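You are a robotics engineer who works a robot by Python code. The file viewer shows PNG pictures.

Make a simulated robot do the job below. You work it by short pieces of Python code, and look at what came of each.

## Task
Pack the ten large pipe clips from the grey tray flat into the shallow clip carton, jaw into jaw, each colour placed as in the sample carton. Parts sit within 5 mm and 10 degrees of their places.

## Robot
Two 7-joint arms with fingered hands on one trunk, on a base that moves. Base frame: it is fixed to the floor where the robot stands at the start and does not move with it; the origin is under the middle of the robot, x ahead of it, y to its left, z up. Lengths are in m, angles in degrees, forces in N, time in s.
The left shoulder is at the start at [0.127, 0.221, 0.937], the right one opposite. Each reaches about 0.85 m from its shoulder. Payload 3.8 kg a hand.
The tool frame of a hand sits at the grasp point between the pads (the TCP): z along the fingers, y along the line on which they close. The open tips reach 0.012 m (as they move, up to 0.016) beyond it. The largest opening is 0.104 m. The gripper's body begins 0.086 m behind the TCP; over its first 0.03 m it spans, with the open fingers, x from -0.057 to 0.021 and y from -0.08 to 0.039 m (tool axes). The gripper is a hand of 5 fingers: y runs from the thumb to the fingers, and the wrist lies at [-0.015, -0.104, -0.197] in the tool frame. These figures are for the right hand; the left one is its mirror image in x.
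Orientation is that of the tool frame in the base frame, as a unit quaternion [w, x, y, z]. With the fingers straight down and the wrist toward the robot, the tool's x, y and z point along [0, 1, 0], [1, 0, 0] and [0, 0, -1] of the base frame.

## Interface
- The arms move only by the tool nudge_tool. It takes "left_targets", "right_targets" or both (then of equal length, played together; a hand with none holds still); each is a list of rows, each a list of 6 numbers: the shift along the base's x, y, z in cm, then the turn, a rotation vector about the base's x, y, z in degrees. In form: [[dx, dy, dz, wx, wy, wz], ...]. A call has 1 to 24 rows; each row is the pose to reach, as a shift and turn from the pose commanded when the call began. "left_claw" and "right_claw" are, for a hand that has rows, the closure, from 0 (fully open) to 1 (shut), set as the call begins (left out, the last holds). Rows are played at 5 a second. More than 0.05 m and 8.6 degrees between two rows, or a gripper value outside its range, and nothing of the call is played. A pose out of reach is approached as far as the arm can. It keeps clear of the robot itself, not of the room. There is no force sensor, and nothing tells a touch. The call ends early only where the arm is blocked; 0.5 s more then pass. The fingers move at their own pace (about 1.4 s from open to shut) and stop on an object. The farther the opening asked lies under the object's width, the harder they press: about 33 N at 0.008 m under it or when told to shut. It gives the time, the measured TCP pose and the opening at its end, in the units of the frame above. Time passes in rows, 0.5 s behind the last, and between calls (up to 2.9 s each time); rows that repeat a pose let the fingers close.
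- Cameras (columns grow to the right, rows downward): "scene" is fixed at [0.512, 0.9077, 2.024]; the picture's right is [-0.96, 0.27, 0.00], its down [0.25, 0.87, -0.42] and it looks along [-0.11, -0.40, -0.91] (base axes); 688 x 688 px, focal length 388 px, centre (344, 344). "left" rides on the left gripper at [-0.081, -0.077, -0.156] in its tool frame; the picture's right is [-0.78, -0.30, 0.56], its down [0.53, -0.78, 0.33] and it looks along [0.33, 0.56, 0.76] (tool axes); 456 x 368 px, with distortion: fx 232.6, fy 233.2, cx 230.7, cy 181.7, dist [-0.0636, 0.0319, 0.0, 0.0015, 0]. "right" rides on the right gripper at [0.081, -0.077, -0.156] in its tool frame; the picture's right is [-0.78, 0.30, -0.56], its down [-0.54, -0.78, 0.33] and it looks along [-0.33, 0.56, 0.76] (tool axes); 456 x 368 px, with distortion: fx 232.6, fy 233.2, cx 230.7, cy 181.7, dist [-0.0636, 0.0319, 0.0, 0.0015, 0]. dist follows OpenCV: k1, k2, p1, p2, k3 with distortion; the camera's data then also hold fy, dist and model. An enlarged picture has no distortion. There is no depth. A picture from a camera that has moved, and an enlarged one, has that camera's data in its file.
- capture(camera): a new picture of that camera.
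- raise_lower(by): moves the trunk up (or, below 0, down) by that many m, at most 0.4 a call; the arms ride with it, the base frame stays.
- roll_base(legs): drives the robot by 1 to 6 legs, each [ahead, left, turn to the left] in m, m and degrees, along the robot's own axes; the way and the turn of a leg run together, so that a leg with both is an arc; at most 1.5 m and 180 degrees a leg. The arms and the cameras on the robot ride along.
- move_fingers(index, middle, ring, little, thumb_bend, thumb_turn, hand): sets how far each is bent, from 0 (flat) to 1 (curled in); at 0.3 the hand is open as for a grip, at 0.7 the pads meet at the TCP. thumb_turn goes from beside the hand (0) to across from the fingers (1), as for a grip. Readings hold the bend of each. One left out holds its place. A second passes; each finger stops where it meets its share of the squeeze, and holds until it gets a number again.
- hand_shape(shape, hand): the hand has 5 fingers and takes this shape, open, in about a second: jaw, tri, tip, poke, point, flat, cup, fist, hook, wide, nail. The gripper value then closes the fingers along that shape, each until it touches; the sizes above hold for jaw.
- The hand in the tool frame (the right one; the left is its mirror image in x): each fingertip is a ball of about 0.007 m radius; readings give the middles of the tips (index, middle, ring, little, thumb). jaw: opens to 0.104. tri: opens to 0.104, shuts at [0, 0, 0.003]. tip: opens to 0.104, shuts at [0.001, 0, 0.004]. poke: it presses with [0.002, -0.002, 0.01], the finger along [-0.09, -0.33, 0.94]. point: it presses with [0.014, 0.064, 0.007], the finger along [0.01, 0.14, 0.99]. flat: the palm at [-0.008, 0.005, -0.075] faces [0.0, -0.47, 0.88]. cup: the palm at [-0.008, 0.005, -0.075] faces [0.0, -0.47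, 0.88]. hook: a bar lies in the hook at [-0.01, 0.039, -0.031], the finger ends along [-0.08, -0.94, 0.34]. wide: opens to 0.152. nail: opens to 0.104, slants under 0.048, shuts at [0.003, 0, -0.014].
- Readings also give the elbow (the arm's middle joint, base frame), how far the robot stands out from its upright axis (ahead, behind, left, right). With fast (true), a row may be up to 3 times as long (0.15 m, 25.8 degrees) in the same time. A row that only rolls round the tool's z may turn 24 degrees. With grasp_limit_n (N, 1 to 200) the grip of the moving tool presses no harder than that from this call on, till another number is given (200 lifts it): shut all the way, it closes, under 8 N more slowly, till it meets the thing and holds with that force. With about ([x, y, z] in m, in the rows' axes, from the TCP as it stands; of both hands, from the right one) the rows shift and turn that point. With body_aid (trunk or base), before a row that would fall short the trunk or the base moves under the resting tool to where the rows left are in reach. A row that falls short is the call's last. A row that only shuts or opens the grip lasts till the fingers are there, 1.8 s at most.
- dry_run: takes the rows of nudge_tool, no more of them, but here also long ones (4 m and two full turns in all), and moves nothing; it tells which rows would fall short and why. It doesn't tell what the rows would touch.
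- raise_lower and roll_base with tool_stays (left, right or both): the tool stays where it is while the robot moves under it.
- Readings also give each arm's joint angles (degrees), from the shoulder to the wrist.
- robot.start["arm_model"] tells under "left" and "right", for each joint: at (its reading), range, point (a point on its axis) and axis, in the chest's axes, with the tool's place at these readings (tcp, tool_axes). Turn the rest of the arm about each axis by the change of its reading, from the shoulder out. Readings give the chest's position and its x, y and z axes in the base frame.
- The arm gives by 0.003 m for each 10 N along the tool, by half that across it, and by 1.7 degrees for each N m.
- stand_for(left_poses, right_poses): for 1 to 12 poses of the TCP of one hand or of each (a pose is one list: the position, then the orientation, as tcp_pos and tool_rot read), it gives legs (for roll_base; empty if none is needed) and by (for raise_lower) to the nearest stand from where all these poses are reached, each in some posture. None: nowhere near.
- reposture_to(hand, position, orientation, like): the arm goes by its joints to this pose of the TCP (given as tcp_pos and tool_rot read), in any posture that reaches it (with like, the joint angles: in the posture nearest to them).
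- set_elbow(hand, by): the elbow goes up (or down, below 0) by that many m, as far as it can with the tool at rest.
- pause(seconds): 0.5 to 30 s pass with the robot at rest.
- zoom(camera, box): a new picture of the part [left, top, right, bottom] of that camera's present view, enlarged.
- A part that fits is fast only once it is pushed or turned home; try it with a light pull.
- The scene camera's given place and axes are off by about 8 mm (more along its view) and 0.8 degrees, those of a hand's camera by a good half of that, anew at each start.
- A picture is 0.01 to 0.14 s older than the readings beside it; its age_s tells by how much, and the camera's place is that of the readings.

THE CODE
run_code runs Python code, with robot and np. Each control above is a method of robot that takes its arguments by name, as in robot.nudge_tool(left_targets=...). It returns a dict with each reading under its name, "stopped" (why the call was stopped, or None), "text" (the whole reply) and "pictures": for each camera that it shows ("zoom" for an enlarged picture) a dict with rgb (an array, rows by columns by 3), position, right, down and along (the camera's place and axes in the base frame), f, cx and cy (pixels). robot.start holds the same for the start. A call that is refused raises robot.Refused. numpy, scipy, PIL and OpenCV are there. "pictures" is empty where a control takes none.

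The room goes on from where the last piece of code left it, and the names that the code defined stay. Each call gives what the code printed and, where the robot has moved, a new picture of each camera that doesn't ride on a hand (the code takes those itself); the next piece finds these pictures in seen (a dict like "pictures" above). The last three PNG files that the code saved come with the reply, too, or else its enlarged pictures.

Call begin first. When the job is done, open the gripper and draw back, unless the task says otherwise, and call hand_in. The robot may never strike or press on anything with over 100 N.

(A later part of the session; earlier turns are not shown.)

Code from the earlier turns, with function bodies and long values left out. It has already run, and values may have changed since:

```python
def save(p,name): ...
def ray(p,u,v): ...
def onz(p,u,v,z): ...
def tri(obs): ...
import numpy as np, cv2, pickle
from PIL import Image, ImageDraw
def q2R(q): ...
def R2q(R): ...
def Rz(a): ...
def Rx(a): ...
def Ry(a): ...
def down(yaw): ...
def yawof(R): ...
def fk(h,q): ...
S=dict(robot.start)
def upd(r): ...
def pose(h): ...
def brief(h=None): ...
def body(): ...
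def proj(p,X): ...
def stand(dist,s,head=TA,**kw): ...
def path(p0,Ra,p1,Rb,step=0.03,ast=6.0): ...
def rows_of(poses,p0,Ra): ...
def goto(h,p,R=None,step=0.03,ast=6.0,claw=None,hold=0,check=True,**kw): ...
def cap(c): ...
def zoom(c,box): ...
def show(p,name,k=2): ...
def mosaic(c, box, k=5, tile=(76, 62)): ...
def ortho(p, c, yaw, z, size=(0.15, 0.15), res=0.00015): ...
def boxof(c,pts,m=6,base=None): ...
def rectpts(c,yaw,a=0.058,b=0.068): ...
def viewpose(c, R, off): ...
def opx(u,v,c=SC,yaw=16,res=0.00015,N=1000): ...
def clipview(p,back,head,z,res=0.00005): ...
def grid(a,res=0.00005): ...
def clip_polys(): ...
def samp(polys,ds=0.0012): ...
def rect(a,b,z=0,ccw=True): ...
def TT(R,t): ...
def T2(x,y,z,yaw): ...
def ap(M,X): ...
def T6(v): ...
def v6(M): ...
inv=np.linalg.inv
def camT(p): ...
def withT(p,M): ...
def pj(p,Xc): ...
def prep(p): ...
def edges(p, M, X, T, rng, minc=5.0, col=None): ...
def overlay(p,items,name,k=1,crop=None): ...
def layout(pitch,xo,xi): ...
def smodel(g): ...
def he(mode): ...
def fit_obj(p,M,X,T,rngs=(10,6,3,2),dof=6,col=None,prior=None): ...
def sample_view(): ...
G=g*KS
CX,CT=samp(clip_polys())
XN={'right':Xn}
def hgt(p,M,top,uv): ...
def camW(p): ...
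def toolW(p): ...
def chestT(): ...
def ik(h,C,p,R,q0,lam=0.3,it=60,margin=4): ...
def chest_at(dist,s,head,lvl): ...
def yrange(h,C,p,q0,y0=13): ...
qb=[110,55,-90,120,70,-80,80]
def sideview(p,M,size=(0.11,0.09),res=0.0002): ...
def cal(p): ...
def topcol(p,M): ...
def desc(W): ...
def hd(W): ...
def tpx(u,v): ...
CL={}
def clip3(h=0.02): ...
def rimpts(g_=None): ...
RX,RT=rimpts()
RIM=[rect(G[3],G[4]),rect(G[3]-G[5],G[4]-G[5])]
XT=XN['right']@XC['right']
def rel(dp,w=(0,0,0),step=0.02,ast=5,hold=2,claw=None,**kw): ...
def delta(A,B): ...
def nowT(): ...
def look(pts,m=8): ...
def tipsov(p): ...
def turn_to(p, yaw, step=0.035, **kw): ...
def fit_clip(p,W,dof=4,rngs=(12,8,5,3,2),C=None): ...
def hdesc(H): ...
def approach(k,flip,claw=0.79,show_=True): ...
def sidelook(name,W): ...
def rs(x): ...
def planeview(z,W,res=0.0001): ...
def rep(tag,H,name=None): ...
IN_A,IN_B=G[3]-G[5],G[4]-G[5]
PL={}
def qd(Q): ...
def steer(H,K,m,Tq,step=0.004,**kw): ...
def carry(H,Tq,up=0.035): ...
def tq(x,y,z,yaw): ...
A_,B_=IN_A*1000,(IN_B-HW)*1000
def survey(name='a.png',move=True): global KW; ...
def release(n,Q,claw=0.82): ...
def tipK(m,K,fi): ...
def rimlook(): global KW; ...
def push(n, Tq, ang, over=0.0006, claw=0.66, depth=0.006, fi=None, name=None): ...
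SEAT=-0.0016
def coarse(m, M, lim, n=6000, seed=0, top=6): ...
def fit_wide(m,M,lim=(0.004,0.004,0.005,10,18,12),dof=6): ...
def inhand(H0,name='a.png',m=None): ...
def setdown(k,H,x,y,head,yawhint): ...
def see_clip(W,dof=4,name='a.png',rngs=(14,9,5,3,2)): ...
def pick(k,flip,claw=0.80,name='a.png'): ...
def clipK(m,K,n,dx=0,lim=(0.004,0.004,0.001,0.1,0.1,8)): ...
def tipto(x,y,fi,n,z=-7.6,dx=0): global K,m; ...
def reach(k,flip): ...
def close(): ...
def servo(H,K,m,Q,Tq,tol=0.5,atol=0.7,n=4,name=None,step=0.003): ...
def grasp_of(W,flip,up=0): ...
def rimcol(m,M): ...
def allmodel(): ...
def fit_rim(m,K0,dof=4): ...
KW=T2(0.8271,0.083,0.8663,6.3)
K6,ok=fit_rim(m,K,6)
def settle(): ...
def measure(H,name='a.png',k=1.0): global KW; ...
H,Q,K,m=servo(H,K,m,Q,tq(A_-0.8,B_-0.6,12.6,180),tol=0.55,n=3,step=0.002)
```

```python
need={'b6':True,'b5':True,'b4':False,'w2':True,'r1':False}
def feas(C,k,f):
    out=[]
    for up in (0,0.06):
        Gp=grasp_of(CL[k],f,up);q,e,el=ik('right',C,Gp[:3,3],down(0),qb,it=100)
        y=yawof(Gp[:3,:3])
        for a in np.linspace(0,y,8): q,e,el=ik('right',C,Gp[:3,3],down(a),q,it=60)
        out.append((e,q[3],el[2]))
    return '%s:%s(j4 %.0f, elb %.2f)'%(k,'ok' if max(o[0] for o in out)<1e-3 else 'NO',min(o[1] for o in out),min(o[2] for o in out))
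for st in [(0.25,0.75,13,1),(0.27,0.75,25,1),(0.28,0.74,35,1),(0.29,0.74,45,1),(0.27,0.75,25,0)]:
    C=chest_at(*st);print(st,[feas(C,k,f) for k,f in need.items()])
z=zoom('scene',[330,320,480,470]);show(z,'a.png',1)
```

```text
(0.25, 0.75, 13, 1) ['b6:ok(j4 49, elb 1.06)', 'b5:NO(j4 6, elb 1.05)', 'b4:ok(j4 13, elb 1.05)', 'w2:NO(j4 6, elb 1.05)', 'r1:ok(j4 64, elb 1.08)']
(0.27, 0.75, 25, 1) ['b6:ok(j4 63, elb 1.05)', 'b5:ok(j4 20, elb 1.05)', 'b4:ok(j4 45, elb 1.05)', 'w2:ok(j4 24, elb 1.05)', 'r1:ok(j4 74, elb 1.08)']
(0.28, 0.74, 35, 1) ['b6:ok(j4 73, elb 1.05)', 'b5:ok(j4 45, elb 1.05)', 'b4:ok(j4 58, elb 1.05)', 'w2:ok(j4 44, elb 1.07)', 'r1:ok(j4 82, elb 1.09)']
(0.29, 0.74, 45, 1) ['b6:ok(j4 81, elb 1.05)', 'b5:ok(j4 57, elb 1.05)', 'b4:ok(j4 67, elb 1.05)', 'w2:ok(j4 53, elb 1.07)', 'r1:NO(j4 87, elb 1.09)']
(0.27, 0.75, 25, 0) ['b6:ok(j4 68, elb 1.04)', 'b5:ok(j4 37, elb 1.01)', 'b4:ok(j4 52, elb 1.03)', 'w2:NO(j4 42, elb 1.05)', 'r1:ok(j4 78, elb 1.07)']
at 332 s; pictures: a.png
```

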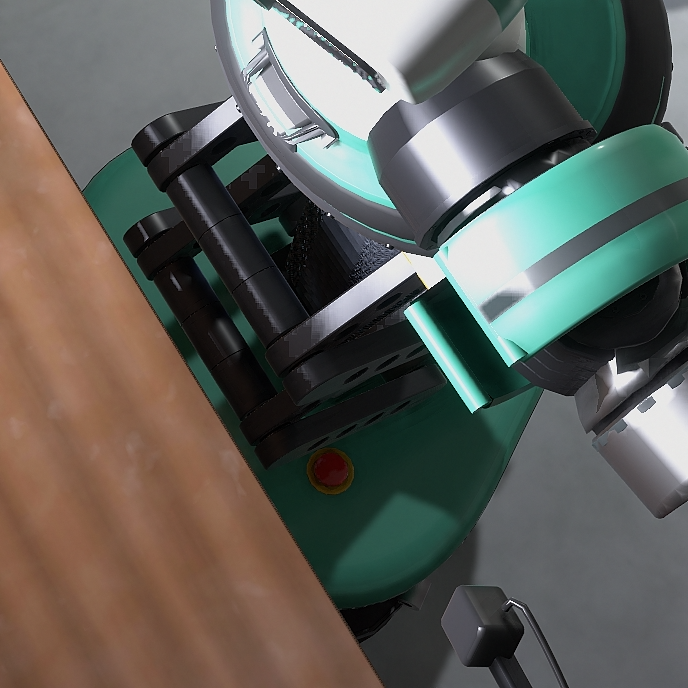

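```python
def to_tray():
    goto('right',[0.72,0.24,0.96],down(0))
    stand(0.30,0.72,35);stand(0.283,0.72,35);settle()
def to_carton(s=0.57):
    p,R=pose('right');rel([0,0,0.95-p[2]],step=0.012,hold=0)
    turn_to([0.70,0.50,0.96],20,step=0.025)
    stand(0.28,s,13);settle()
to_tray();brief();body()
for k,f in need.items(): reach(k,f)
```

```text
stand dist 0.299 s 0.720 head 34.7
stand dist 0.280 s 0.719 head 34.4
left [0.1357 1.1138 1.1182] yaw 41.3 z [ 0.  0. -1.] w 0.0106 q [104.3, 96.5, -38.2, 111.6, 95.3, -102.8, 22.4] elb [-0.1614, 0.9969, 1.0718]
right [0.7216 0.5608 0.9595] yaw 21.0 z [ 0.  0. -1.] w 0.0196 q [140.7, 77.2, -110.5, 112.7, 74.6, -75.6, 50.1] elb [0.4923, 0.2183, 1.0917]
{'clock': 338.9, 'robot x, y, heading': [0.076, 0.535, 34.4], 'stands out': [0.594, 0.386, 0.577, 0.569], 'chest position': [0.1079, 0.5601, 1.0573], 'chest axes': [[0.7931, 0.5499, -0.2618], [-0.5698, 0.8218, -0.0001], [0.2151, 0.1492, 0.9651]], 'trunk travel left (down, up)': [-0.138, 0.319]}
b6 True -63 every row is in reach
b5 True -68 every row is in reach
b4 False -72 every row is in reach
w2 True -97 every row is in reach
r1 False -80 every row is in reach
at 339 s; pictures: scene
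```

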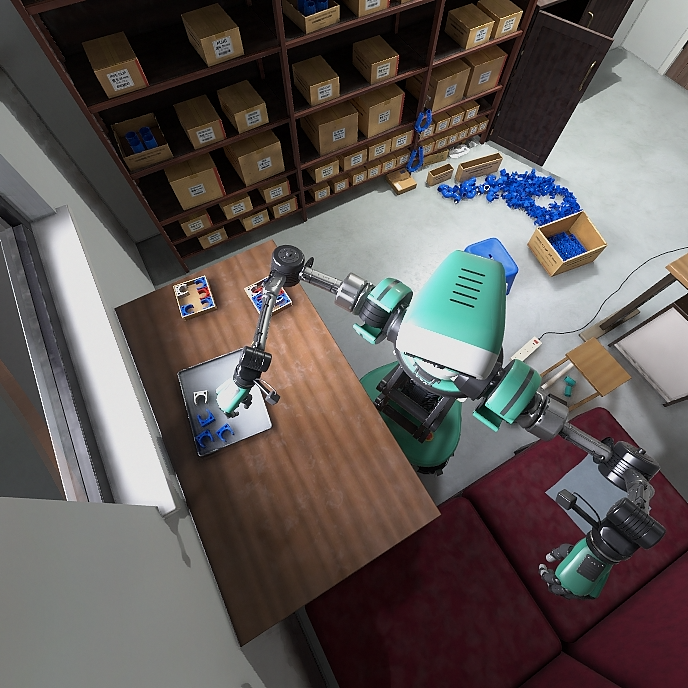

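```python
def stage(k,flip,x,y,head):
    H=pick(k,flip,claw=0.81,name=None)
    rel([0,0,0.035],step=0.008,hold=0)
    setdown(k,H,x,y,head,6)
stage('r1',False,0.797,0.385,6)
stage('b6',True,0.752,0.378,186)
```

```text
r1 [0.7756 0.496  0.8645] yaw -80.01 ti | open [-0.0061 -0.0002  0.002 ] yaw 0.16 tilt(x,y) [ 0.4 -0.1] ok 0.86
closed [-0.0071  0.      0.0021] yaw 1.41 tilt(x,y) [0.4 0.1] ok 0.77 0.0092 [0.0016, 0.009, 0.0033] [0.0004, -0.0133, 0.0043]
up4 [-0.0069 -0.      0.002 ] yaw 1.47 tilt(x,y) [0.3 0.8] ok 0.74 0.0092 [0.0016, 0.009, 0.0033] [0.0004, -0.0133, 0.0043]
[-0.0062  0.0003  0.0019] yaw 0.25 tilt(x,y) [0.3 1.3] 0.8171206225680934
r1 [0.7964 0.3838 0.8633] yaw 6.21 tilt(x,y) [0. 0.] 0.754863813229572
b6 [0.8072 0.5685 0.8644] yaw 117.00 ti | open [0.0063 0.0009 0.002 ] yaw 179.92 tilt(x,y) [-0.2  0.3] ok 0.82
closed [0.0055 0.0009 0.0019] yaw -175.82 tilt(x,y) [-0.2 -0.1] ok 0.76 0.0065 [0.0019, 0.0105, 0.0037] [0.0004, -0.012, 0.0032]
up4 [0.0056 0.0011 0.0021] yaw -178.73 tilt(x,y) [ 0.1 -1.5] ok 0.74 0.0083 [0.0019, 0.0105, 0.0037] [0.0004, -0.012, 0.0032]
[0.0075 0.001  0.0033] yaw -179.52 tilt(x,y) [-0.3  4.1] 0.7431906614785992
b6 [0.753  0.3774 0.8637] yaw -172.51 tilt(x,y) [0. 0.] 0.8171206225680934
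at 385 s; pictures: scene, a.png
```

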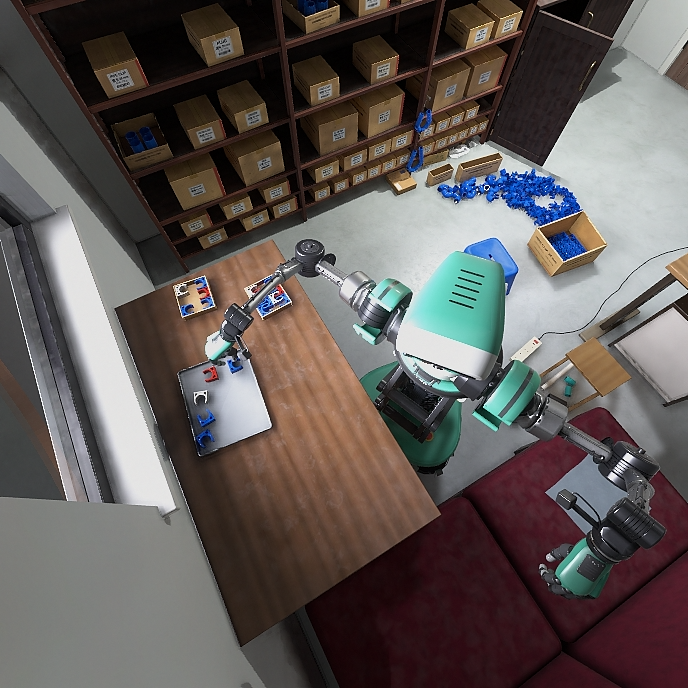

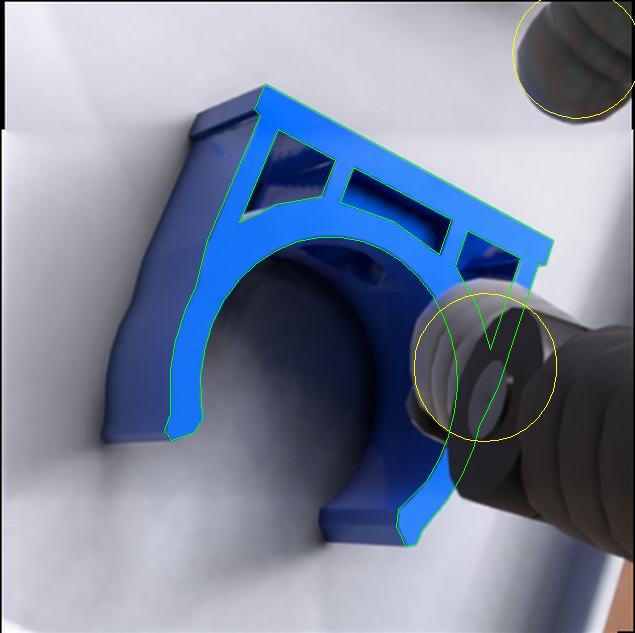

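```python
stage('w2',True,0.738,0.497,186)
stage('b5',True,0.745,0.437,186)
```

```text
w2 [0.8514 0.4366 0.8636] yaw 83.25 til | open [0.0069 0.0003 0.0016] yaw -179.89 tilt(x,y) [ 0.2 -0.1] ok 0.81
closed [0.0057 0.0007 0.0018] yaw -179.09 tilt(x,y) [ 0.1 -0.4] ok 0.79 0.0095 [0.0008, 0.01, 0.0043] [-0.0002, -0.0123, 0.0034]
up4 [0.0058 0.0006 0.0017] yaw -179.65 tilt(x,y) [ 0.2 -0.9] ok 0.75 0.0095 [0.0008, 0.01, 0.0043] [-0.0002, -0.0123, 0.0034]
[0.0057 0.0007 0.0014] yaw -179.90 tilt(x,y) [ 0.1 -1. ] 0.7354085603112841
w2 [0.738  0.4973 0.8645] yaw -173.60 tilt(x,y) [0. 0.] 0.7859922178988327
b5 [0.8668 0.5688 0.8642] yaw 111.88 ti | open [0.0066 0.0006 0.0027] yaw -179.83 tilt(x,y) [0.1 0.1] ok 0.82
closed [0.0051 0.0013 0.0026] yaw -178.49 tilt(x,y) [ 0.2 -1.4] ok 0.77 0.0086 [0.0014, 0.0101, 0.0037] [0.0009, -0.0133, 0.0031]
up4 [0.0051 0.0013 0.0025] yaw -178.57 tilt(x,y) [ 0.  -1.6] ok 0.73 0.0085 [0.0014, 0.0101, 0.0037] [0.0009, -0.0133, 0.0031]
[0.0051 0.0014 0.0026] yaw -178.61 tilt(x,y) [-0.2 -2.2] 0.7431906614785992
b5 [0.7448 0.4354 0.8639] yaw -175.33 tilt(x,y) [0. 0.] 0.7470817120622568
at 432 s; pictures: scene, a.png
```

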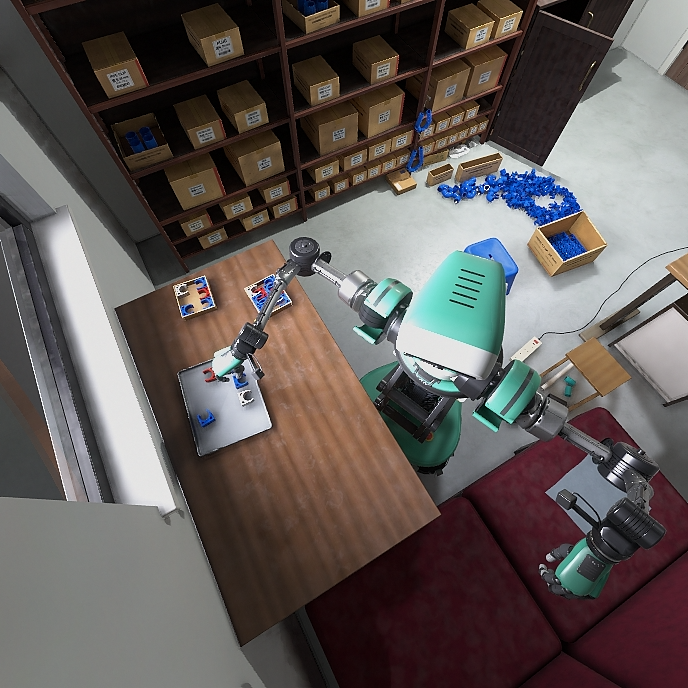

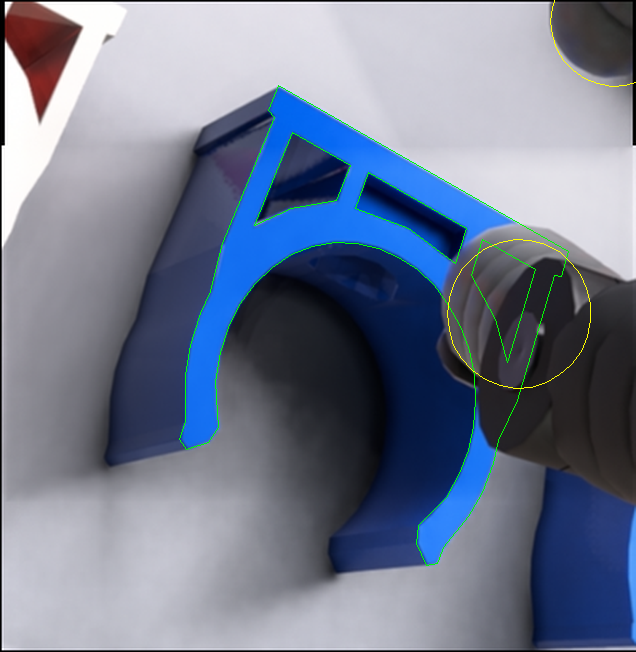

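```python
stage('b4',False,0.795,0.447,6)
to_carton(0.54);brief('right');body()
def survey(name='a.png',move=True):
    global KW
    if move:
        p,R=pose('right')
        if p[2]<0.905: rel([0,0,0.905-p[2]],step=0.008,hold=0)
        goto('right',ap(KW,[[0.035,-0.04,0.075]])[0],down(6),hold=2)
    settle()
    m=look(ap(KW,rect(G[3]+.004,G[4]+.004)),8);K,ok=fit_rim(m,KW)
    M,ok=fit_obj(m,inv(camW(m))@K,RX,RT,(4,3,2,2),dof=6);K=camW(m)@M;KW=T2(*K[:3,3],hd(K));print('carton',desc(K),'ok %.2f'%ok)
    for n,Q in PL.items():
        Q0=T2(Q[0,3],Q[1,3],SEAT,hd(Q));W,ok=fit_clip(m,K@Q0,4,(12,8,5,3,2))
        if ok<0.7:
            M2,ok2=fit_wide(m,M@Q0,(0.004,0.004,0.008,15,15,8),6)
            if ok2>ok+0.05: W,ok=camW(m)@M2,ok2
        Qn=inv(K)@W;print(' ',n,qd(Qn),'ok %.2f'%ok)
        if ok>0.5: PL[n]=Qn
    o=Image.fromarray(ortho(withT(m,inv(M)),(0,0),0,SEAT,size=(0.15,0.13),res=0.00015));d=ImageDraw.Draw(o)
    for Q in PL.values():
        Pq=ap(Q,clip_polys()[0]);q=np.c_[o.width/2-.5-Pq[:,1]/0.00015,o.height/2-.5-Pq[:,0]/0.00015];d.line([tuple(a) for a in q]+[tuple(q[0])],fill='lime')
    o.save(name);return m
ms=survey('b.png')
```

```text
b4 [0.8427 0.541  0.8638] yaw -72.20 ti | open [-0.0067 -0.0001  0.0017] yaw 0.11 tilt(x,y) [-0.2 -0.4] ok 0.82
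closed [-0.0068  0.0001  0.0027] yaw 0.85 tilt(x,y) [-0.3  0.7] ok 0.78 0.0119 [0.0012, 0.0094, 0.003] [-0.0005, -0.0126, 0.0015]
up4 [-0.0067  0.      0.0027] yaw 0.70 tilt(x,y) [-0.1  1.2] ok 0.75 0.0119 [0.0009, 0.0097, 0.0043] [-0.0005, -0.0126, 0.0015]
[-0.0067  0.0002  0.0029] yaw 0.50 tilt(x,y) [0.1 1.7] 0.7976653696498055
b4 [0.796  0.4481 0.8641] yaw 5.71 tilt(x,y) [-0.  0.] 0.7665369649805448
stand dist 0.279 s 0.540 head 13.8
right [0.6924 0.1058 0.9608] yaw -1.4 z [ 0.0057 -0.0001 -1.    ] w 0.0224 q [127.6, 90.2, -93.6, 120.7, 73.2, -80.0, 45.5] elb [0.3486, -0.1104, 1.0606]
{'clock': 461.7, 'robot x, y, heading': [0.118, 0.3615, 13.8], 'stands out': [0.543, 0.36, 0.577, 0.578], 'chest position': [0.1622, 0.3726, 1.0607], 'chest axes': [[0.9386, 0.229, -0.258], [-0.237, 0.9715, -0.0002], [0.2507, 0.0613, 0.9661]], 'trunk travel left (down, up)': [-0.14, 0.316]}
carton [0.8269 0.0827 0.8661] yaw 6.51 tilt(x,y) [-0.1 -0.1] ok 0.97
  nearR x -54.83 y -43.93 z -1.54 yaw 0.04 roll -0.0 pitch 0.0 ok 0.80
  nearL x -54.10 y 43.53 z -1.68 yaw 1.49 roll -0.0 pitch 0.0 ok 0.87
  nearM x -54.57 y 0.47 z -1.94 yaw -0.46 roll -0.0 pitch 0.0 ok 0.82
  farR x 53.58 y -44.02 z -1.41 yaw 179.26 roll 0.0 pitch 0.0 ok 1.00
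  farL x 53.90 y 43.14 z -1.60 yaw 177.96 roll 0.0 pitch 0.0 ok 1.00
at 464 s; pictures: scene, a.png, b.png
```

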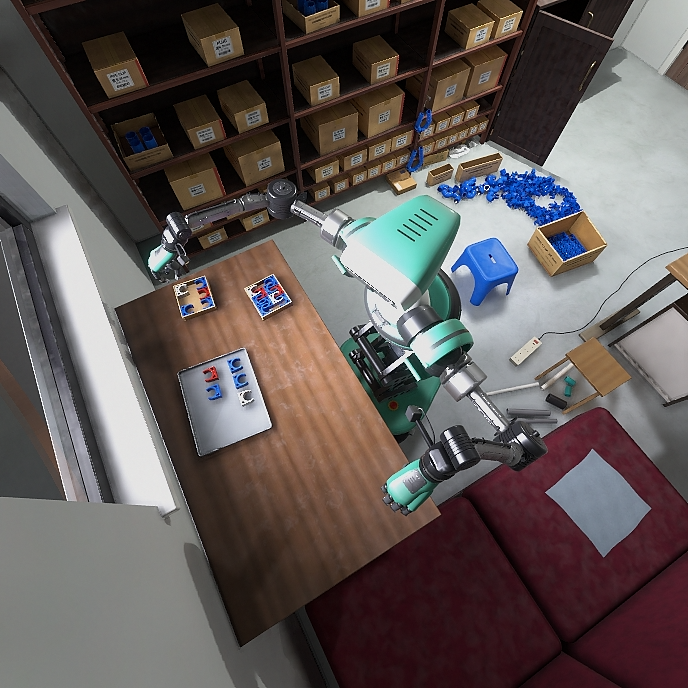

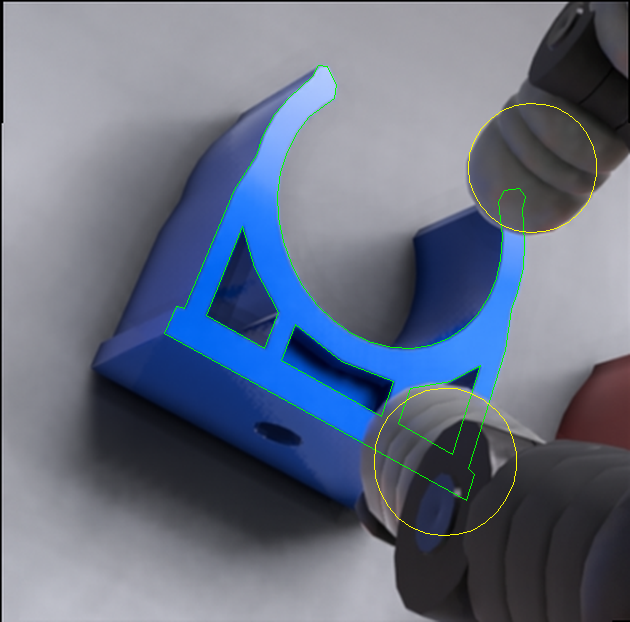

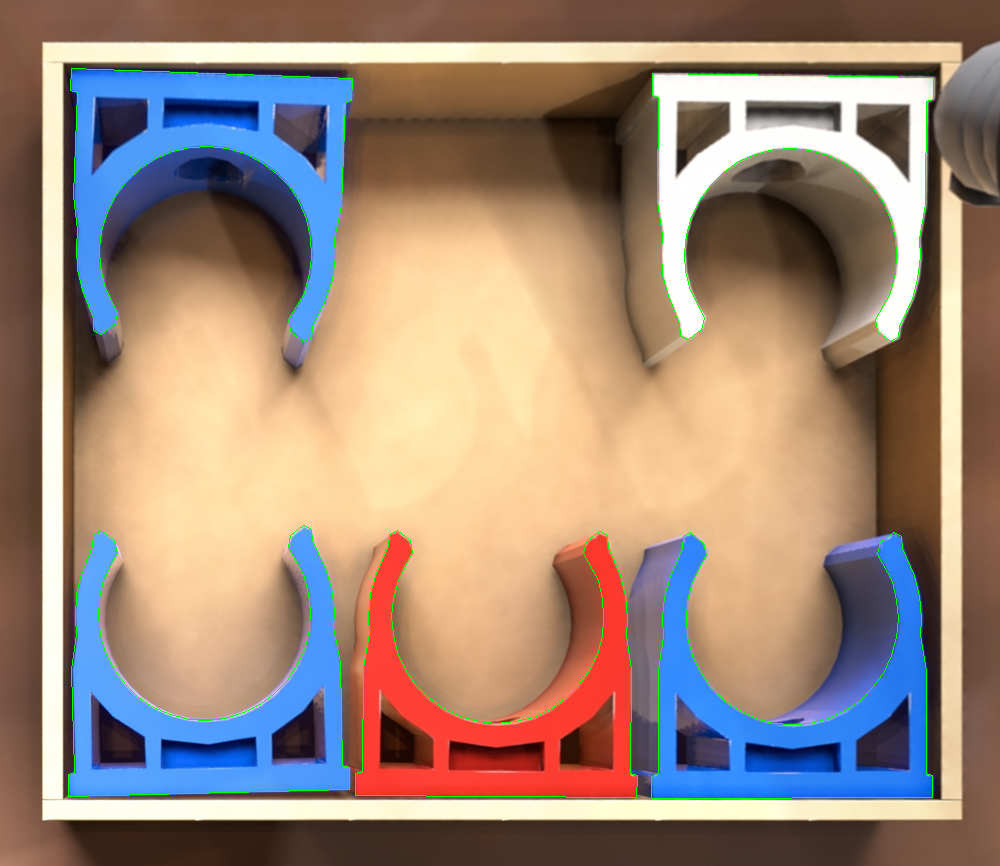

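```python
H=pick('b6',True,claw=0.81,name=None)
carry(H,tq(A_-2,-0.4,0,180),0.03);H,Q,K,m=measure(H,None);print(hdesc(H))
H,Q,K,m=servo(H,K,m,Q,tq(A_-2,-0.4,21.5,180),tol=0.6,name='a.png');print(hdesc(H),S['right_fingertips'][0])
```

```text
b6 [0.7533 0.3785 0.8635] yaw -172.45 t | open [ 0.007  -0.      0.0017] yaw 179.98 tilt(x,y) [0.2 0. ] ok 0.72
closed [0.0052 0.0007 0.002 ] yaw -177.72 tilt(x,y) [-0.1 -0.6] ok 0.72 0.0123 [0.0, 0.0106, 0.0037] [0.0, -0.0129, 0.0021]
up4 [0.0052 0.0007 0.002 ] yaw -177.72 tilt(x,y) [-0.  -0.6] ok 0.71 0.0123 [0.0, 0.0106, 0.0037] [0.0, -0.0129, 0.0021]
clip in carton x 53.66 y -1.25 z 29.66 yaw 178.51 roll 0.3 pitch -1.1 ok 0.75 0.66 | carton [0.8272 0.0838 0.8656] yaw 6.53 tilt(x,y) [0.1 0. ] | w 0.0124
[0.0053 0.0009 0.0022] yaw -179.25 tilt(x,y) [ 0.  -1.6]
clip in carton x 53.63 y -1.11 z 21.41 yaw 179.81 roll 0.2 pitch 0.4 ok 0.75 0.63 | carton [0.8269 0.0829 0.8662] yaw 6.52 tilt(x,y) [0.  0.1] | w 0.0124
clip in carton x 53.10 y -0.62 z 21.34 yaw 179.81 roll -0.1 pitch -0.1 ok 0.74 0.63 | carton [0.8277 0.0835 0.8656] yaw 6.56 tilt(x,y) [-0.  0.] | w 0.0124
[0.0054 0.0008 0.002 ] yaw -179.19 tilt(x,y) [ 0.  -1.6] [0.0, 0.0106, 0.0037]
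at 485 s; pictures: scene, a.png
```

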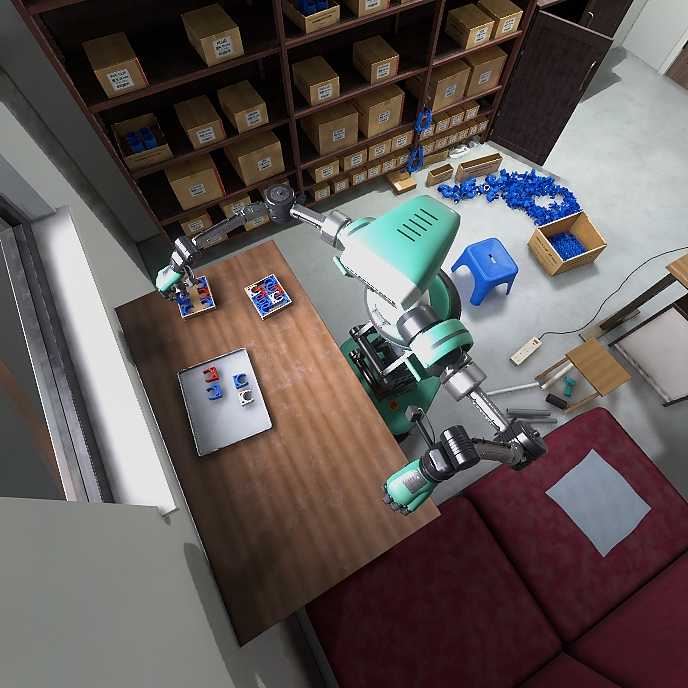

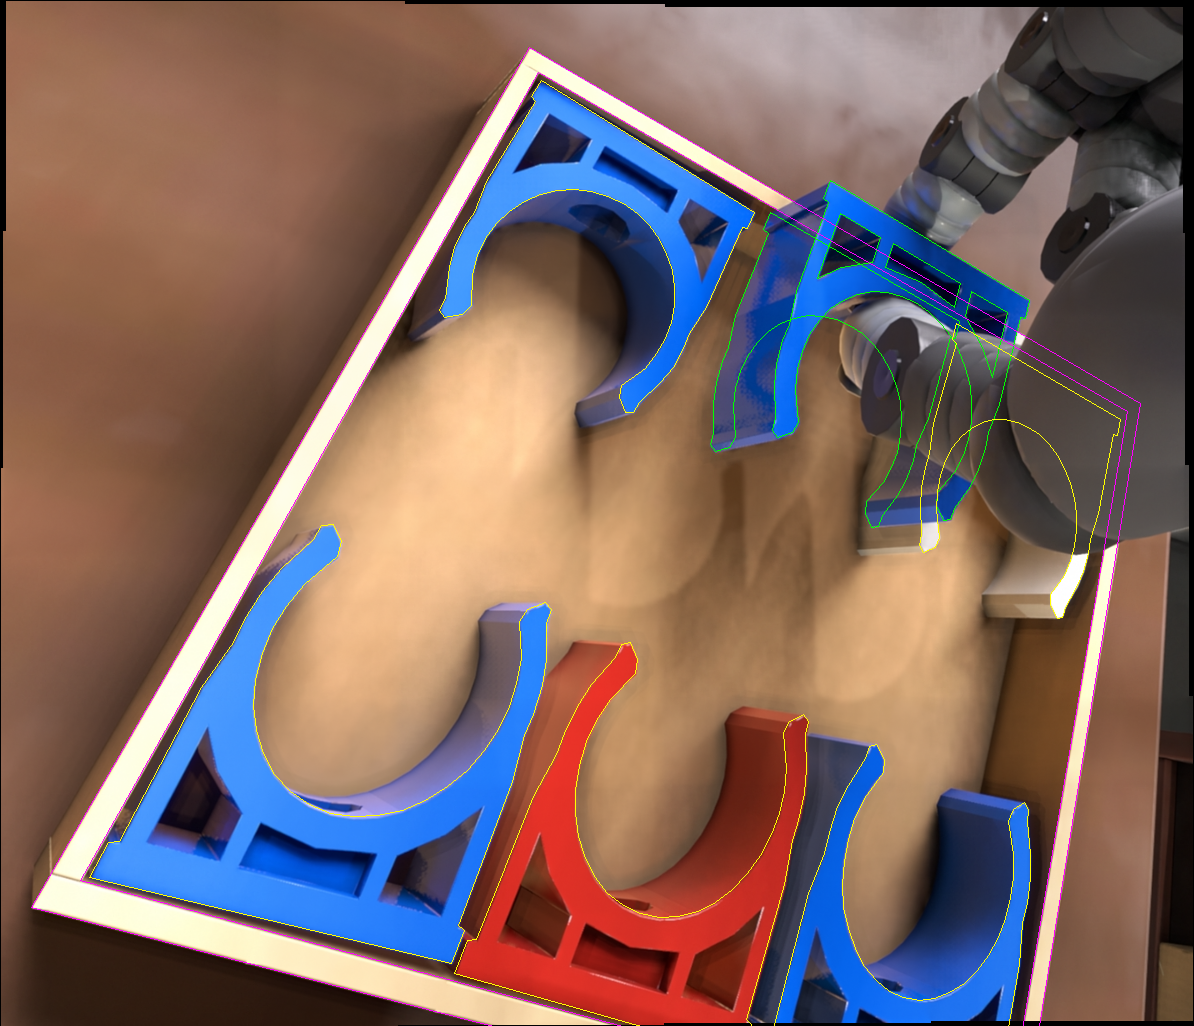

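```python
steer(H,K,m,tq(A_-1.8,-0.4,16,180),step=0.002);H,Q,K,m=measure(H,None);print(hdesc(H))
assert abs(Q[2,3]-0.016)<0.0015 and abs(Q[2,1])<0.04
steer(H,K,m,tq(A_-0.8,-0.4,12.6,180),step=0.002);H,Q,K,m=measure(H,None);print(hdesc(H))
release('farM',Q);ms=survey()
```

```text
clip in carton x 52.70 y -0.41 z 16.16 yaw -177.66 roll 0.5 pitch 3.0 ok 0.75 0.62 | carton [0.8272 0.0835 0.8667] yaw 6.44 tilt(x,y) [-0.   0.1] | w 0.0104
[0.0052 0.0005 0.0019] yaw -177.14 tilt(x,y) [0.5 1.5]
clip in carton x 53.65 y -0.35 z 12.95 yaw 179.94 roll 0.2 pitch 0.2 ok 0.75 0.61 | carton [0.8258 0.0832 0.8652] yaw 6.46 tilt(x,y) [0.  0.1] | w 0.0104
[0.0052 0.0006 0.002 ] yaw -177.22 tilt(x,y) [0.6 1.6]
carton [0.8261 0.0822 0.8669] yaw 6.50 tilt(x,y) [-0.1 -0.1] ok 0.98
  nearR x -54.82 y -43.93 z -1.49 yaw 0.10 roll -0.0 pitch 0.0 ok 0.81
  nearL x -54.10 y 43.53 z -1.61 yaw 1.48 roll -0.0 pitch 0.0 ok 0.89
  nearM x -54.57 y 0.44 z -2.03 yaw -0.41 roll 0.0 pitch 0.0 ok 0.83
  farR x 53.57 y -43.99 z -1.35 yaw 179.28 roll 0.0 pitch 0.0 ok 1.00
  farL x 53.89 y 43.15 z -1.54 yaw 177.97 roll 0.0 pitch 0.0 ok 1.00
  farM x 54.15 y -1.04 z -1.53 yaw 178.67 roll 0.0 pitch 0.0 ok 1.00
at 492 s; pictures: scene, a.png
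```

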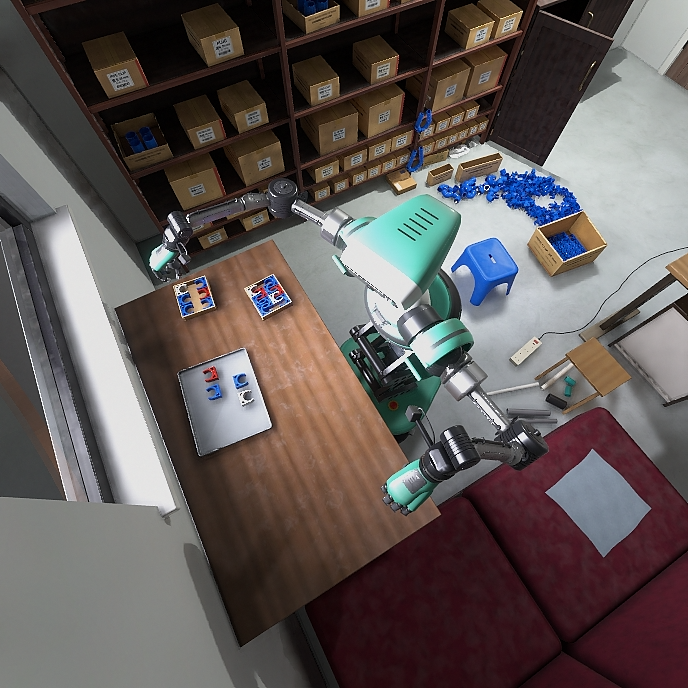

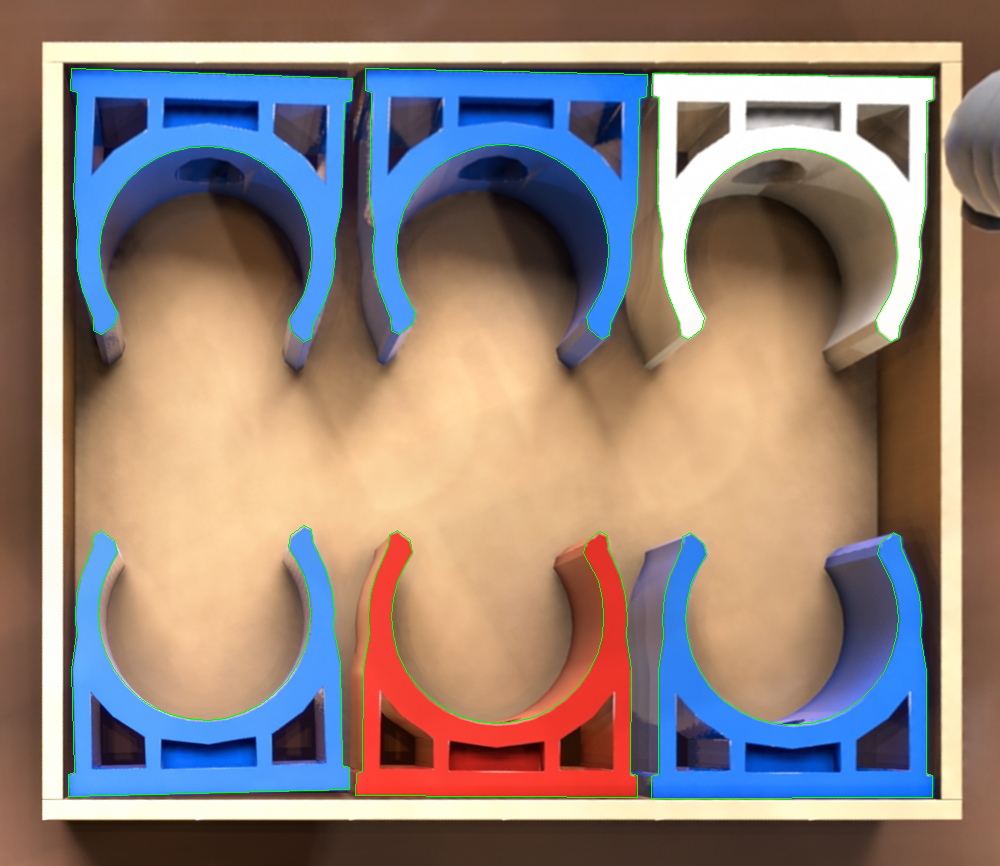

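```python
for n in ('farR','farM','farL'):
    push(n,tq(A_,PL[n][1,3]*1000,0,180),0,over=0.0,claw=0.68);rel([0,0,0.02],step=0.007,hold=0)
push('nearL',tq(-A_,43.6,0,0),185,over=0.0003,claw=0.68)
ms=survey()
```

```text
tip [ 31.5217 -45.0215  -8.3244] -> [ 36.7114 -43.9948  -7.6   ]
tip [ 36.5614 -43.2112  -7.1975] carton moved x 0.95 y -0.15 z -0.01 yaw -0.02 roll -0.0 pitch 0.0
tip [31.9422 -2.0544 -7.7832] -> [36.7114 -1.0383 -7.6   ]
tip [36.9724 -0.6687 -7.2599] carton moved x 0.30 y 0.76 z 0.05 yaw -0.01 roll 0.0 pitch 0.0
tip [32.0036 44.1616 -6.7158] -> [36.7114 43.1475 -7.6   ]
Traceback (most recent call last):
  File "code84", line 3, in <module>
    push(n,tq(A_,PL[n][1,3]*1000,0,180),0,over=0.0,claw=0.68);rel([0,0,0.02],step=0.007,hold=0)
    ~~~~^^^^^^^^^^^^^^^^^^^^^^^^^^^^^^^^^^^^^^^^^^^^^^^^^^^^^
AssertionError: 0.22787821122740248
at 510 s; pictures: scene, 2486_zoom.png, 2487_zoom.png, 2488_zoom.png
```

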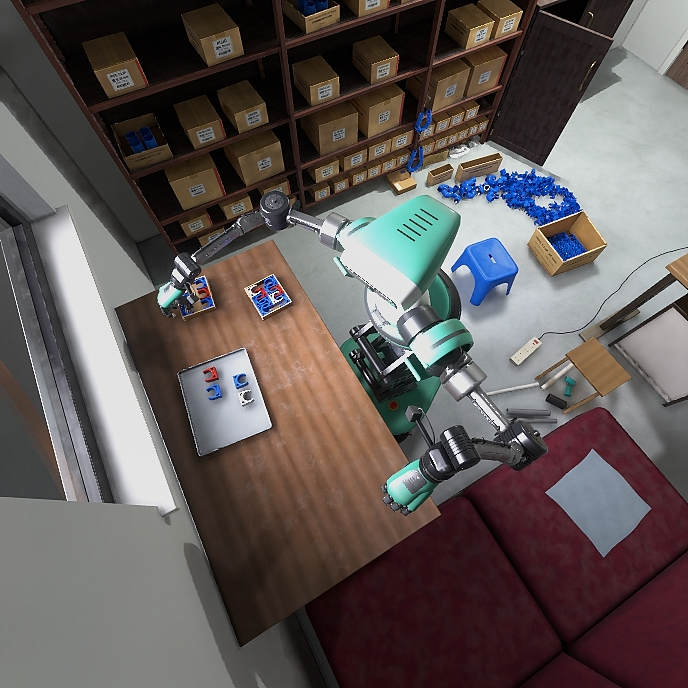

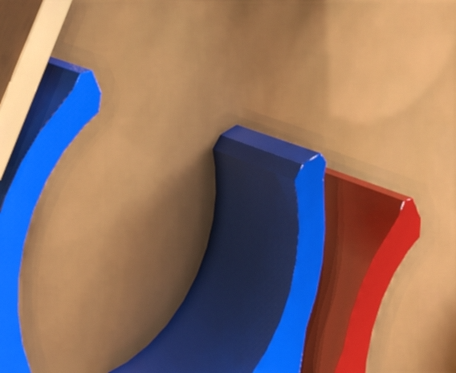

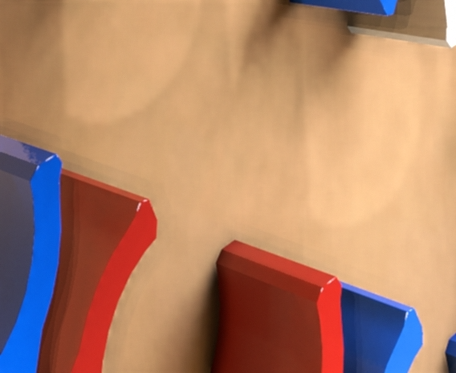

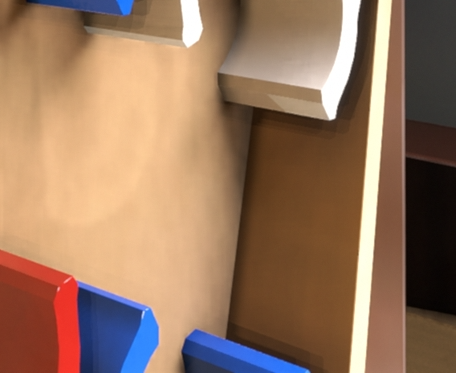

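```python
rel(KW[:3,:3]@np.array([-0.003,0,0]),step=0.003,hold=0);ms=survey()
```

```text
carton [0.8264 0.083  0.8659] yaw 6.46 tilt(x,y) [-0.  -0.1] ok 0.96
  nearR x -54.84 y -43.87 z -1.40 yaw 0.06 roll 0.0 pitch 0.0 ok 0.80
  nearL x -54.11 y 43.53 z -1.78 yaw 1.48 roll 0.0 pitch 0.0 ok 0.92
  nearM x -54.57 y 0.49 z -1.96 yaw -0.47 roll 0.0 pitch 0.0 ok 0.82
  farR x 54.72 y -43.74 z -1.55 yaw 179.68 roll 0.0 pitch 0.0 ok 1.00
  farL x 54.89 y 43.31 z -1.67 yaw 179.97 roll 0.0 pitch 0.0 ok 0.98
  farM x 54.91 y -0.55 z -1.74 yaw 179.97 roll 0.0 pitch 0.0 ok 1.00
at 514 s; pictures: scene, a.png
```

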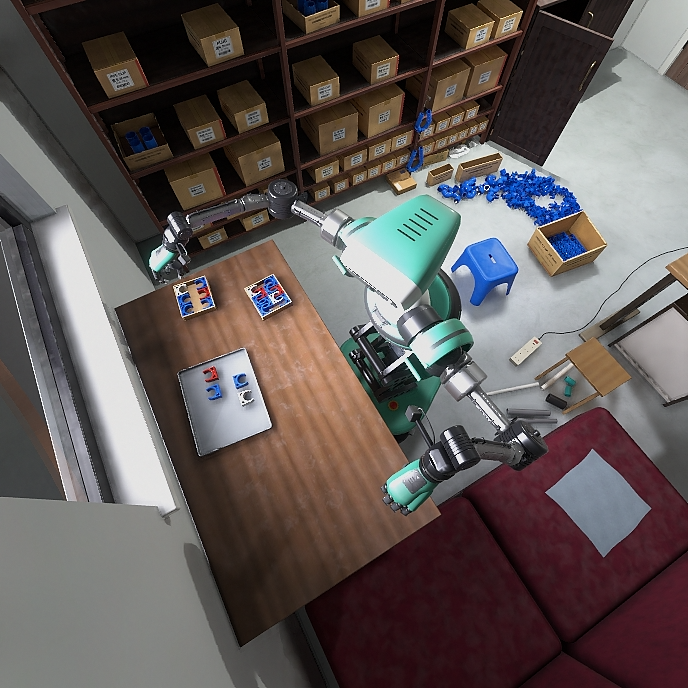

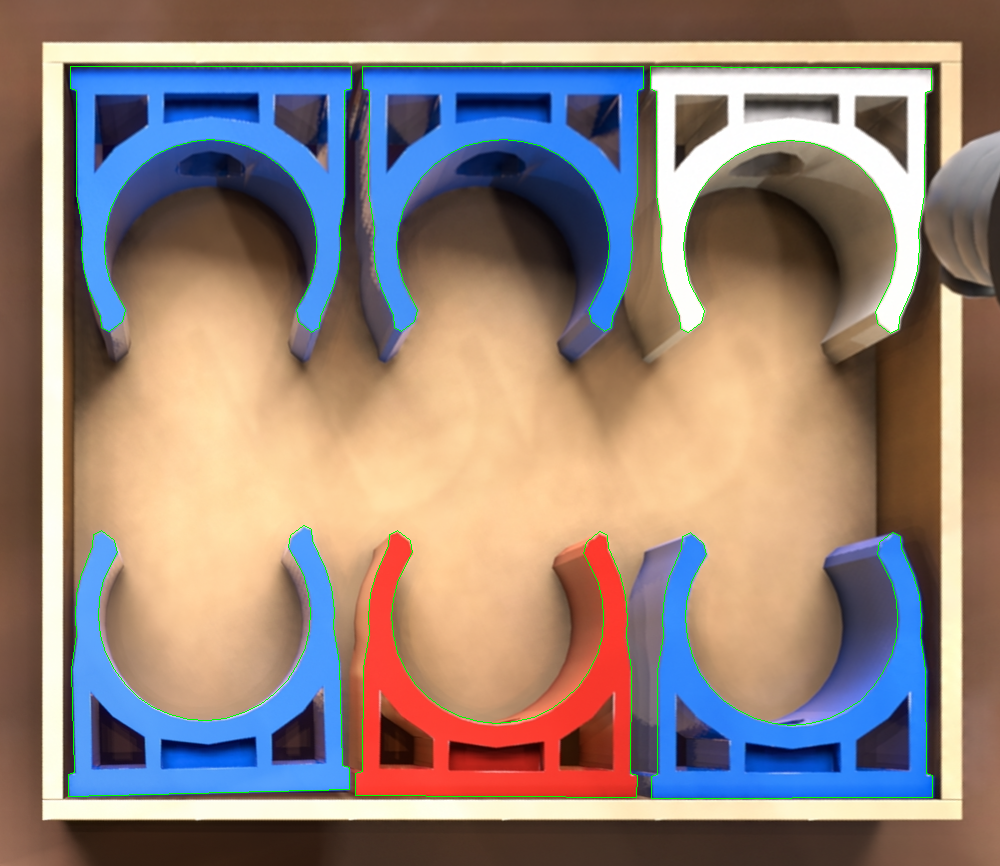

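```python
push('nearL',tq(-A_,43.6,0,0),190,over=0.0005,claw=0.68)
ms=survey()
from scipy.spatial import cKDTree
from matplotlib.path import Path as MPath
```

```text
tip [-33.143   44.5732  -8.3229] -> [-37.0713  41.9983  -7.6   ]
tip [-35.6821  41.0272  -7.2545] carton moved x 0.64 y -0.35 z -0.45 yaw 0.01 roll -0.0 pitch 0.0
carton [0.8268 0.083  0.8659] yaw 6.49 tilt(x,y) [-0.  -0.1] ok 0.99
  nearR x -54.82 y -43.91 z -1.48 yaw 0.08 roll -0.0 pitch 0.0 ok 0.80
  nearL x -54.31 y 43.47 z -1.63 yaw 1.48 roll 0.0 pitch -0.0 ok 0.88
  nearM x -54.56 y 0.44 z -2.06 yaw -0.42 roll -0.0 pitch -0.0 ok 0.84
  farR x 54.67 y -43.77 z -1.46 yaw 179.64 roll 0.0 pitch 0.0 ok 1.00
  farL x 54.86 y 43.30 z -1.59 yaw 179.95 roll 0.0 pitch 0.0 ok 0.97
  farM x 54.86 y -0.53 z -1.61 yaw 179.99 roll 0.0 pitch 0.0 ok 1.00
Traceback (most recent call last):
  File "code86", line 5, in <module>
    from matplotlib.path import Path as MPath
ModuleNotFoundError: No module named 'matplotlib'
at 524 s; pictures: scene, a.png
```

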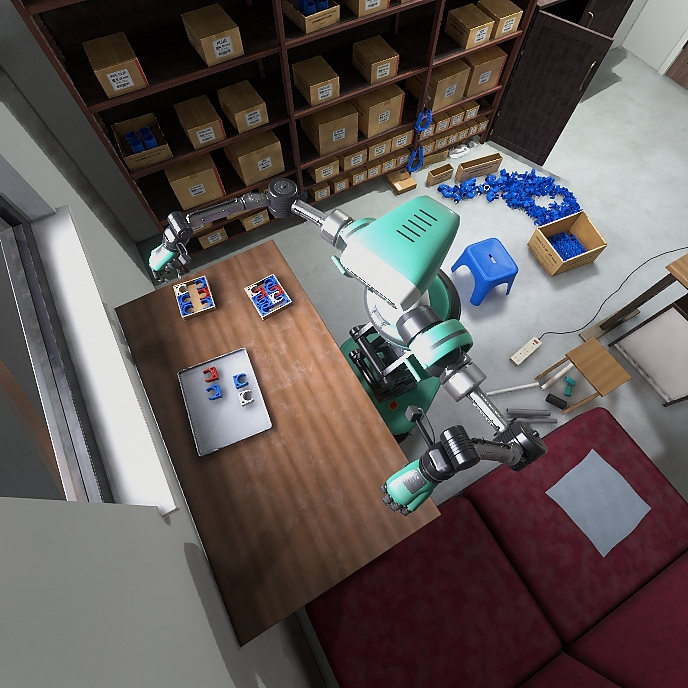

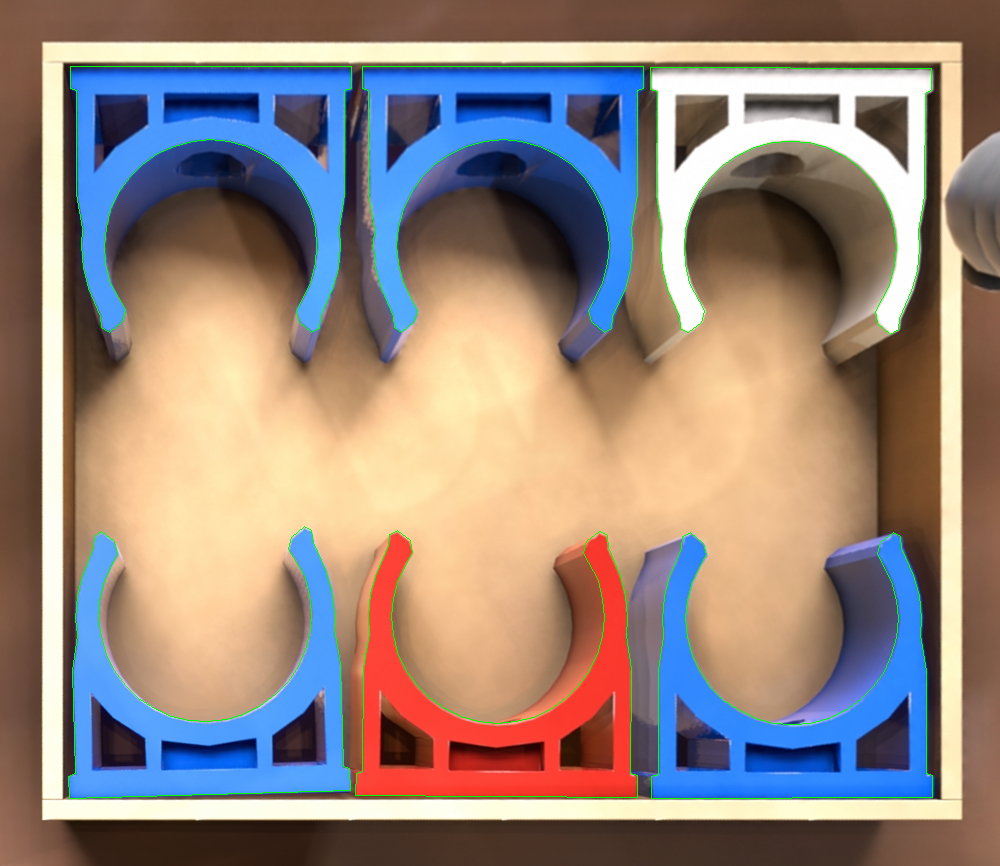

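```python
from scipy import ndimage
OUT=clip_polys()[0];OD=np.vstack([a+(b-a)*np.linspace(0,1,max(2,int(np.linalg.norm(b-a)/0.0003)))[:,None] for a,b in zip(OUT,np.roll(OUT,-1,0))])
def sdf(Qs,res=0.0001):
    im=np.ones((1300,1500),np.uint8);cv2.rectangle(im,(int(750-IN_B/res),int(650-IN_A/res)),(int(750+IN_B/res),int(650+IN_A/res)),0,-1)
    for Q in Qs:
        Pq=ap(Q,OUT);cv2.fillPoly(im,[np.c_[750+Pq[:,1]/res,650+Pq[:,0]/res].round().astype(np.int32)],1)
    return (ndimage.distance_transform_edt(im==0)-ndimage.distance_transform_edt(im==1))*res*1000
def clear(D,Q):
    Pq=ap(Q,OD);return ndimage.map_coordinates(D,[650+Pq[:,0]/1e-4,750+Pq[:,1]/1e-4],order=1).min()
def cmap(xs,ys,yaw):
    D=sdf(PL.values());print('y   ',np.array(ys))
    for x in xs: print('%5.1f'%x,np.array([clear(D,tq(x,y,0,yaw)) for y in ys]).round(1))
cmap([0.5,0,-0.5,-1,-1.5,-2,-2.5],[-25,-24,-23,-22,-21,21,22,23,24,25],180)
cmap([-0.5,0,0.5,1,1.5,2,2.5],[-25,-24,-23,-22,-21,21,22,23,24,25],0)
```

```text
y    [-25 -24 -23 -22 -21  21  22  23  24  25]
  0.5 [0.2 1.  1.7 2.2 2.  1.  1.6 1.8 1.2 0.5]
  0.0 [-0.2  0.6  1.3  1.8  1.7  0.6  1.2  1.4  0.8  0.1]
 -0.5 [-0.5  0.3  0.9  1.4  1.3  0.2  0.7  1.   0.4 -0.3]
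 -1.0 [-0.9 -0.2  0.4  0.9  0.9 -0.2  0.3  0.6 -0.1 -0.7]
 -1.5 [-1.2 -0.6  0.1  0.5  0.4 -0.6 -0.2  0.2 -0.4 -1. ]
 -2.0 [-1.6 -1.  -0.5  0.1 -0.1 -1.  -0.6 -0.3 -0.8 -1.4]
 -2.5 [-1.9 -1.4 -0.9 -0.5 -0.5 -1.4 -1.  -0.7 -1.2 -1.7]
y    [-25 -24 -23 -22 -21  21  22  23  24  25]
 -0.5 [1.  1.7 2.4 2.7 2.1 2.5 2.4 1.7 1.  0.2]
  0.0 [ 0.6  1.3  2.   2.2  1.7  2.   2.   1.3  0.6 -0.2]
  0.5 [ 0.3  1.   1.6  1.8  1.3  1.6  1.6  1.   0.3 -0.5]
  1.0 [-0.1  0.6  1.2  1.3  0.9  1.2  1.1  0.6 -0.2 -0.9]
  1.5 [-0.4  0.2  0.7  0.9  0.4  0.7  0.7  0.2 -0.5 -1.2]
  2.0 [-0.8 -0.3  0.3  0.4 -0.1  0.3  0.2 -0.3 -0.9 -1.6]
  2.5 [-1.2 -0.7 -0.2 -0.1 -0.5 -0.2 -0.3 -0.7 -1.3 -1.9]
at 524 s; pictures: none, as the robot has not moved
```

```python
def depths(H): return [round(float(-ap(inv(H),[S['right_fingertips'][i]])[0][2]*1000),1) for i in (0,4)]
H=pick('b5',True,claw=0.81,name=None)
carry(H,tq(0.8,-22.2,0,180),0.03);H,Q,K,m=measure(H,None);print(hdesc(H))
H,Q,K,m=servo(H,K,m,Q,tq(0.8,-22.2,20.8,180),tol=0.6,name='a.png');print(hdesc(H),depths(H))
```

```text
b5 [0.745  0.4354 0.8642] yaw -175.24 t | open [ 0.0067 -0.0007  0.0019] yaw 179.69 tilt(x,y) [ 0.3 -0.2] ok 0.78
closed [ 0.006  -0.0002  0.002 ] yaw -178.35 tilt(x,y) [ 0.3 -2.6] ok 0.74 0.007 [0.0011, 0.0109, 0.0047] [-0.0001, -0.0124, 0.003]
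up4 [0.0054 0.0003 0.0033] yaw -177.35 tilt(x,y) [-0.6  1.6] ok 0.75 0.0114 [0.0008, 0.0109, 0.003] [-0.0001, -0.0124, 0.003]
clip in carton x 1.39 y -22.07 z 29.90 yaw -177.29 roll 1.1 pitch -0.2 ok 0.72 0.77 | carton [0.8268 0.081  0.8669] yaw 6.51 tilt(x,y) [-0.  0.] | w 0.0105
[ 0.0059 -0.0004  0.0028] yaw -174.57 tilt(x,y) [0.2 1.4]
clip in carton x 2.61 y -21.79 z 21.11 yaw 179.81 roll -0.1 pitch -0.4 ok 0.77 0.73 | carton [0.8274 0.0831 0.8652] yaw 6.41 tilt(x,y) [0.1 0. ] | w 0.0105
clip in carton x 0.71 y -22.75 z 20.63 yaw 174.87 roll -0.7 pitch -0.4 ok 0.77 0.74 | carton [0.8272 0.0822 0.8664] yaw 6.48 tilt(x,y) [-0.  0.] | w 0.0113
clip in carton x 0.71 y -22.38 z 21.39 yaw -176.45 roll 0.4 pitch -0.2 ok 0.77 0.74 | carton [0.8263 0.0831 0.8663] yaw 6.50 tilt(x,y) [0. 0.] | w 0.0112
clip in carton x 1.08 y -22.57 z 20.89 yaw -179.90 roll -0.2 pitch 0.1 ok 0.77 0.75 | carton [0.8266 0.0832 0.8659] yaw 6.56 tilt(x,y) [0. 0.] | w 0.0112
[ 0.0057 -0.0001  0.0033] yaw -176.25 tilt(x,y) [-0.2  0.1] [6.3, 6.3]
at 549 s; pictures: scene, a.png
```

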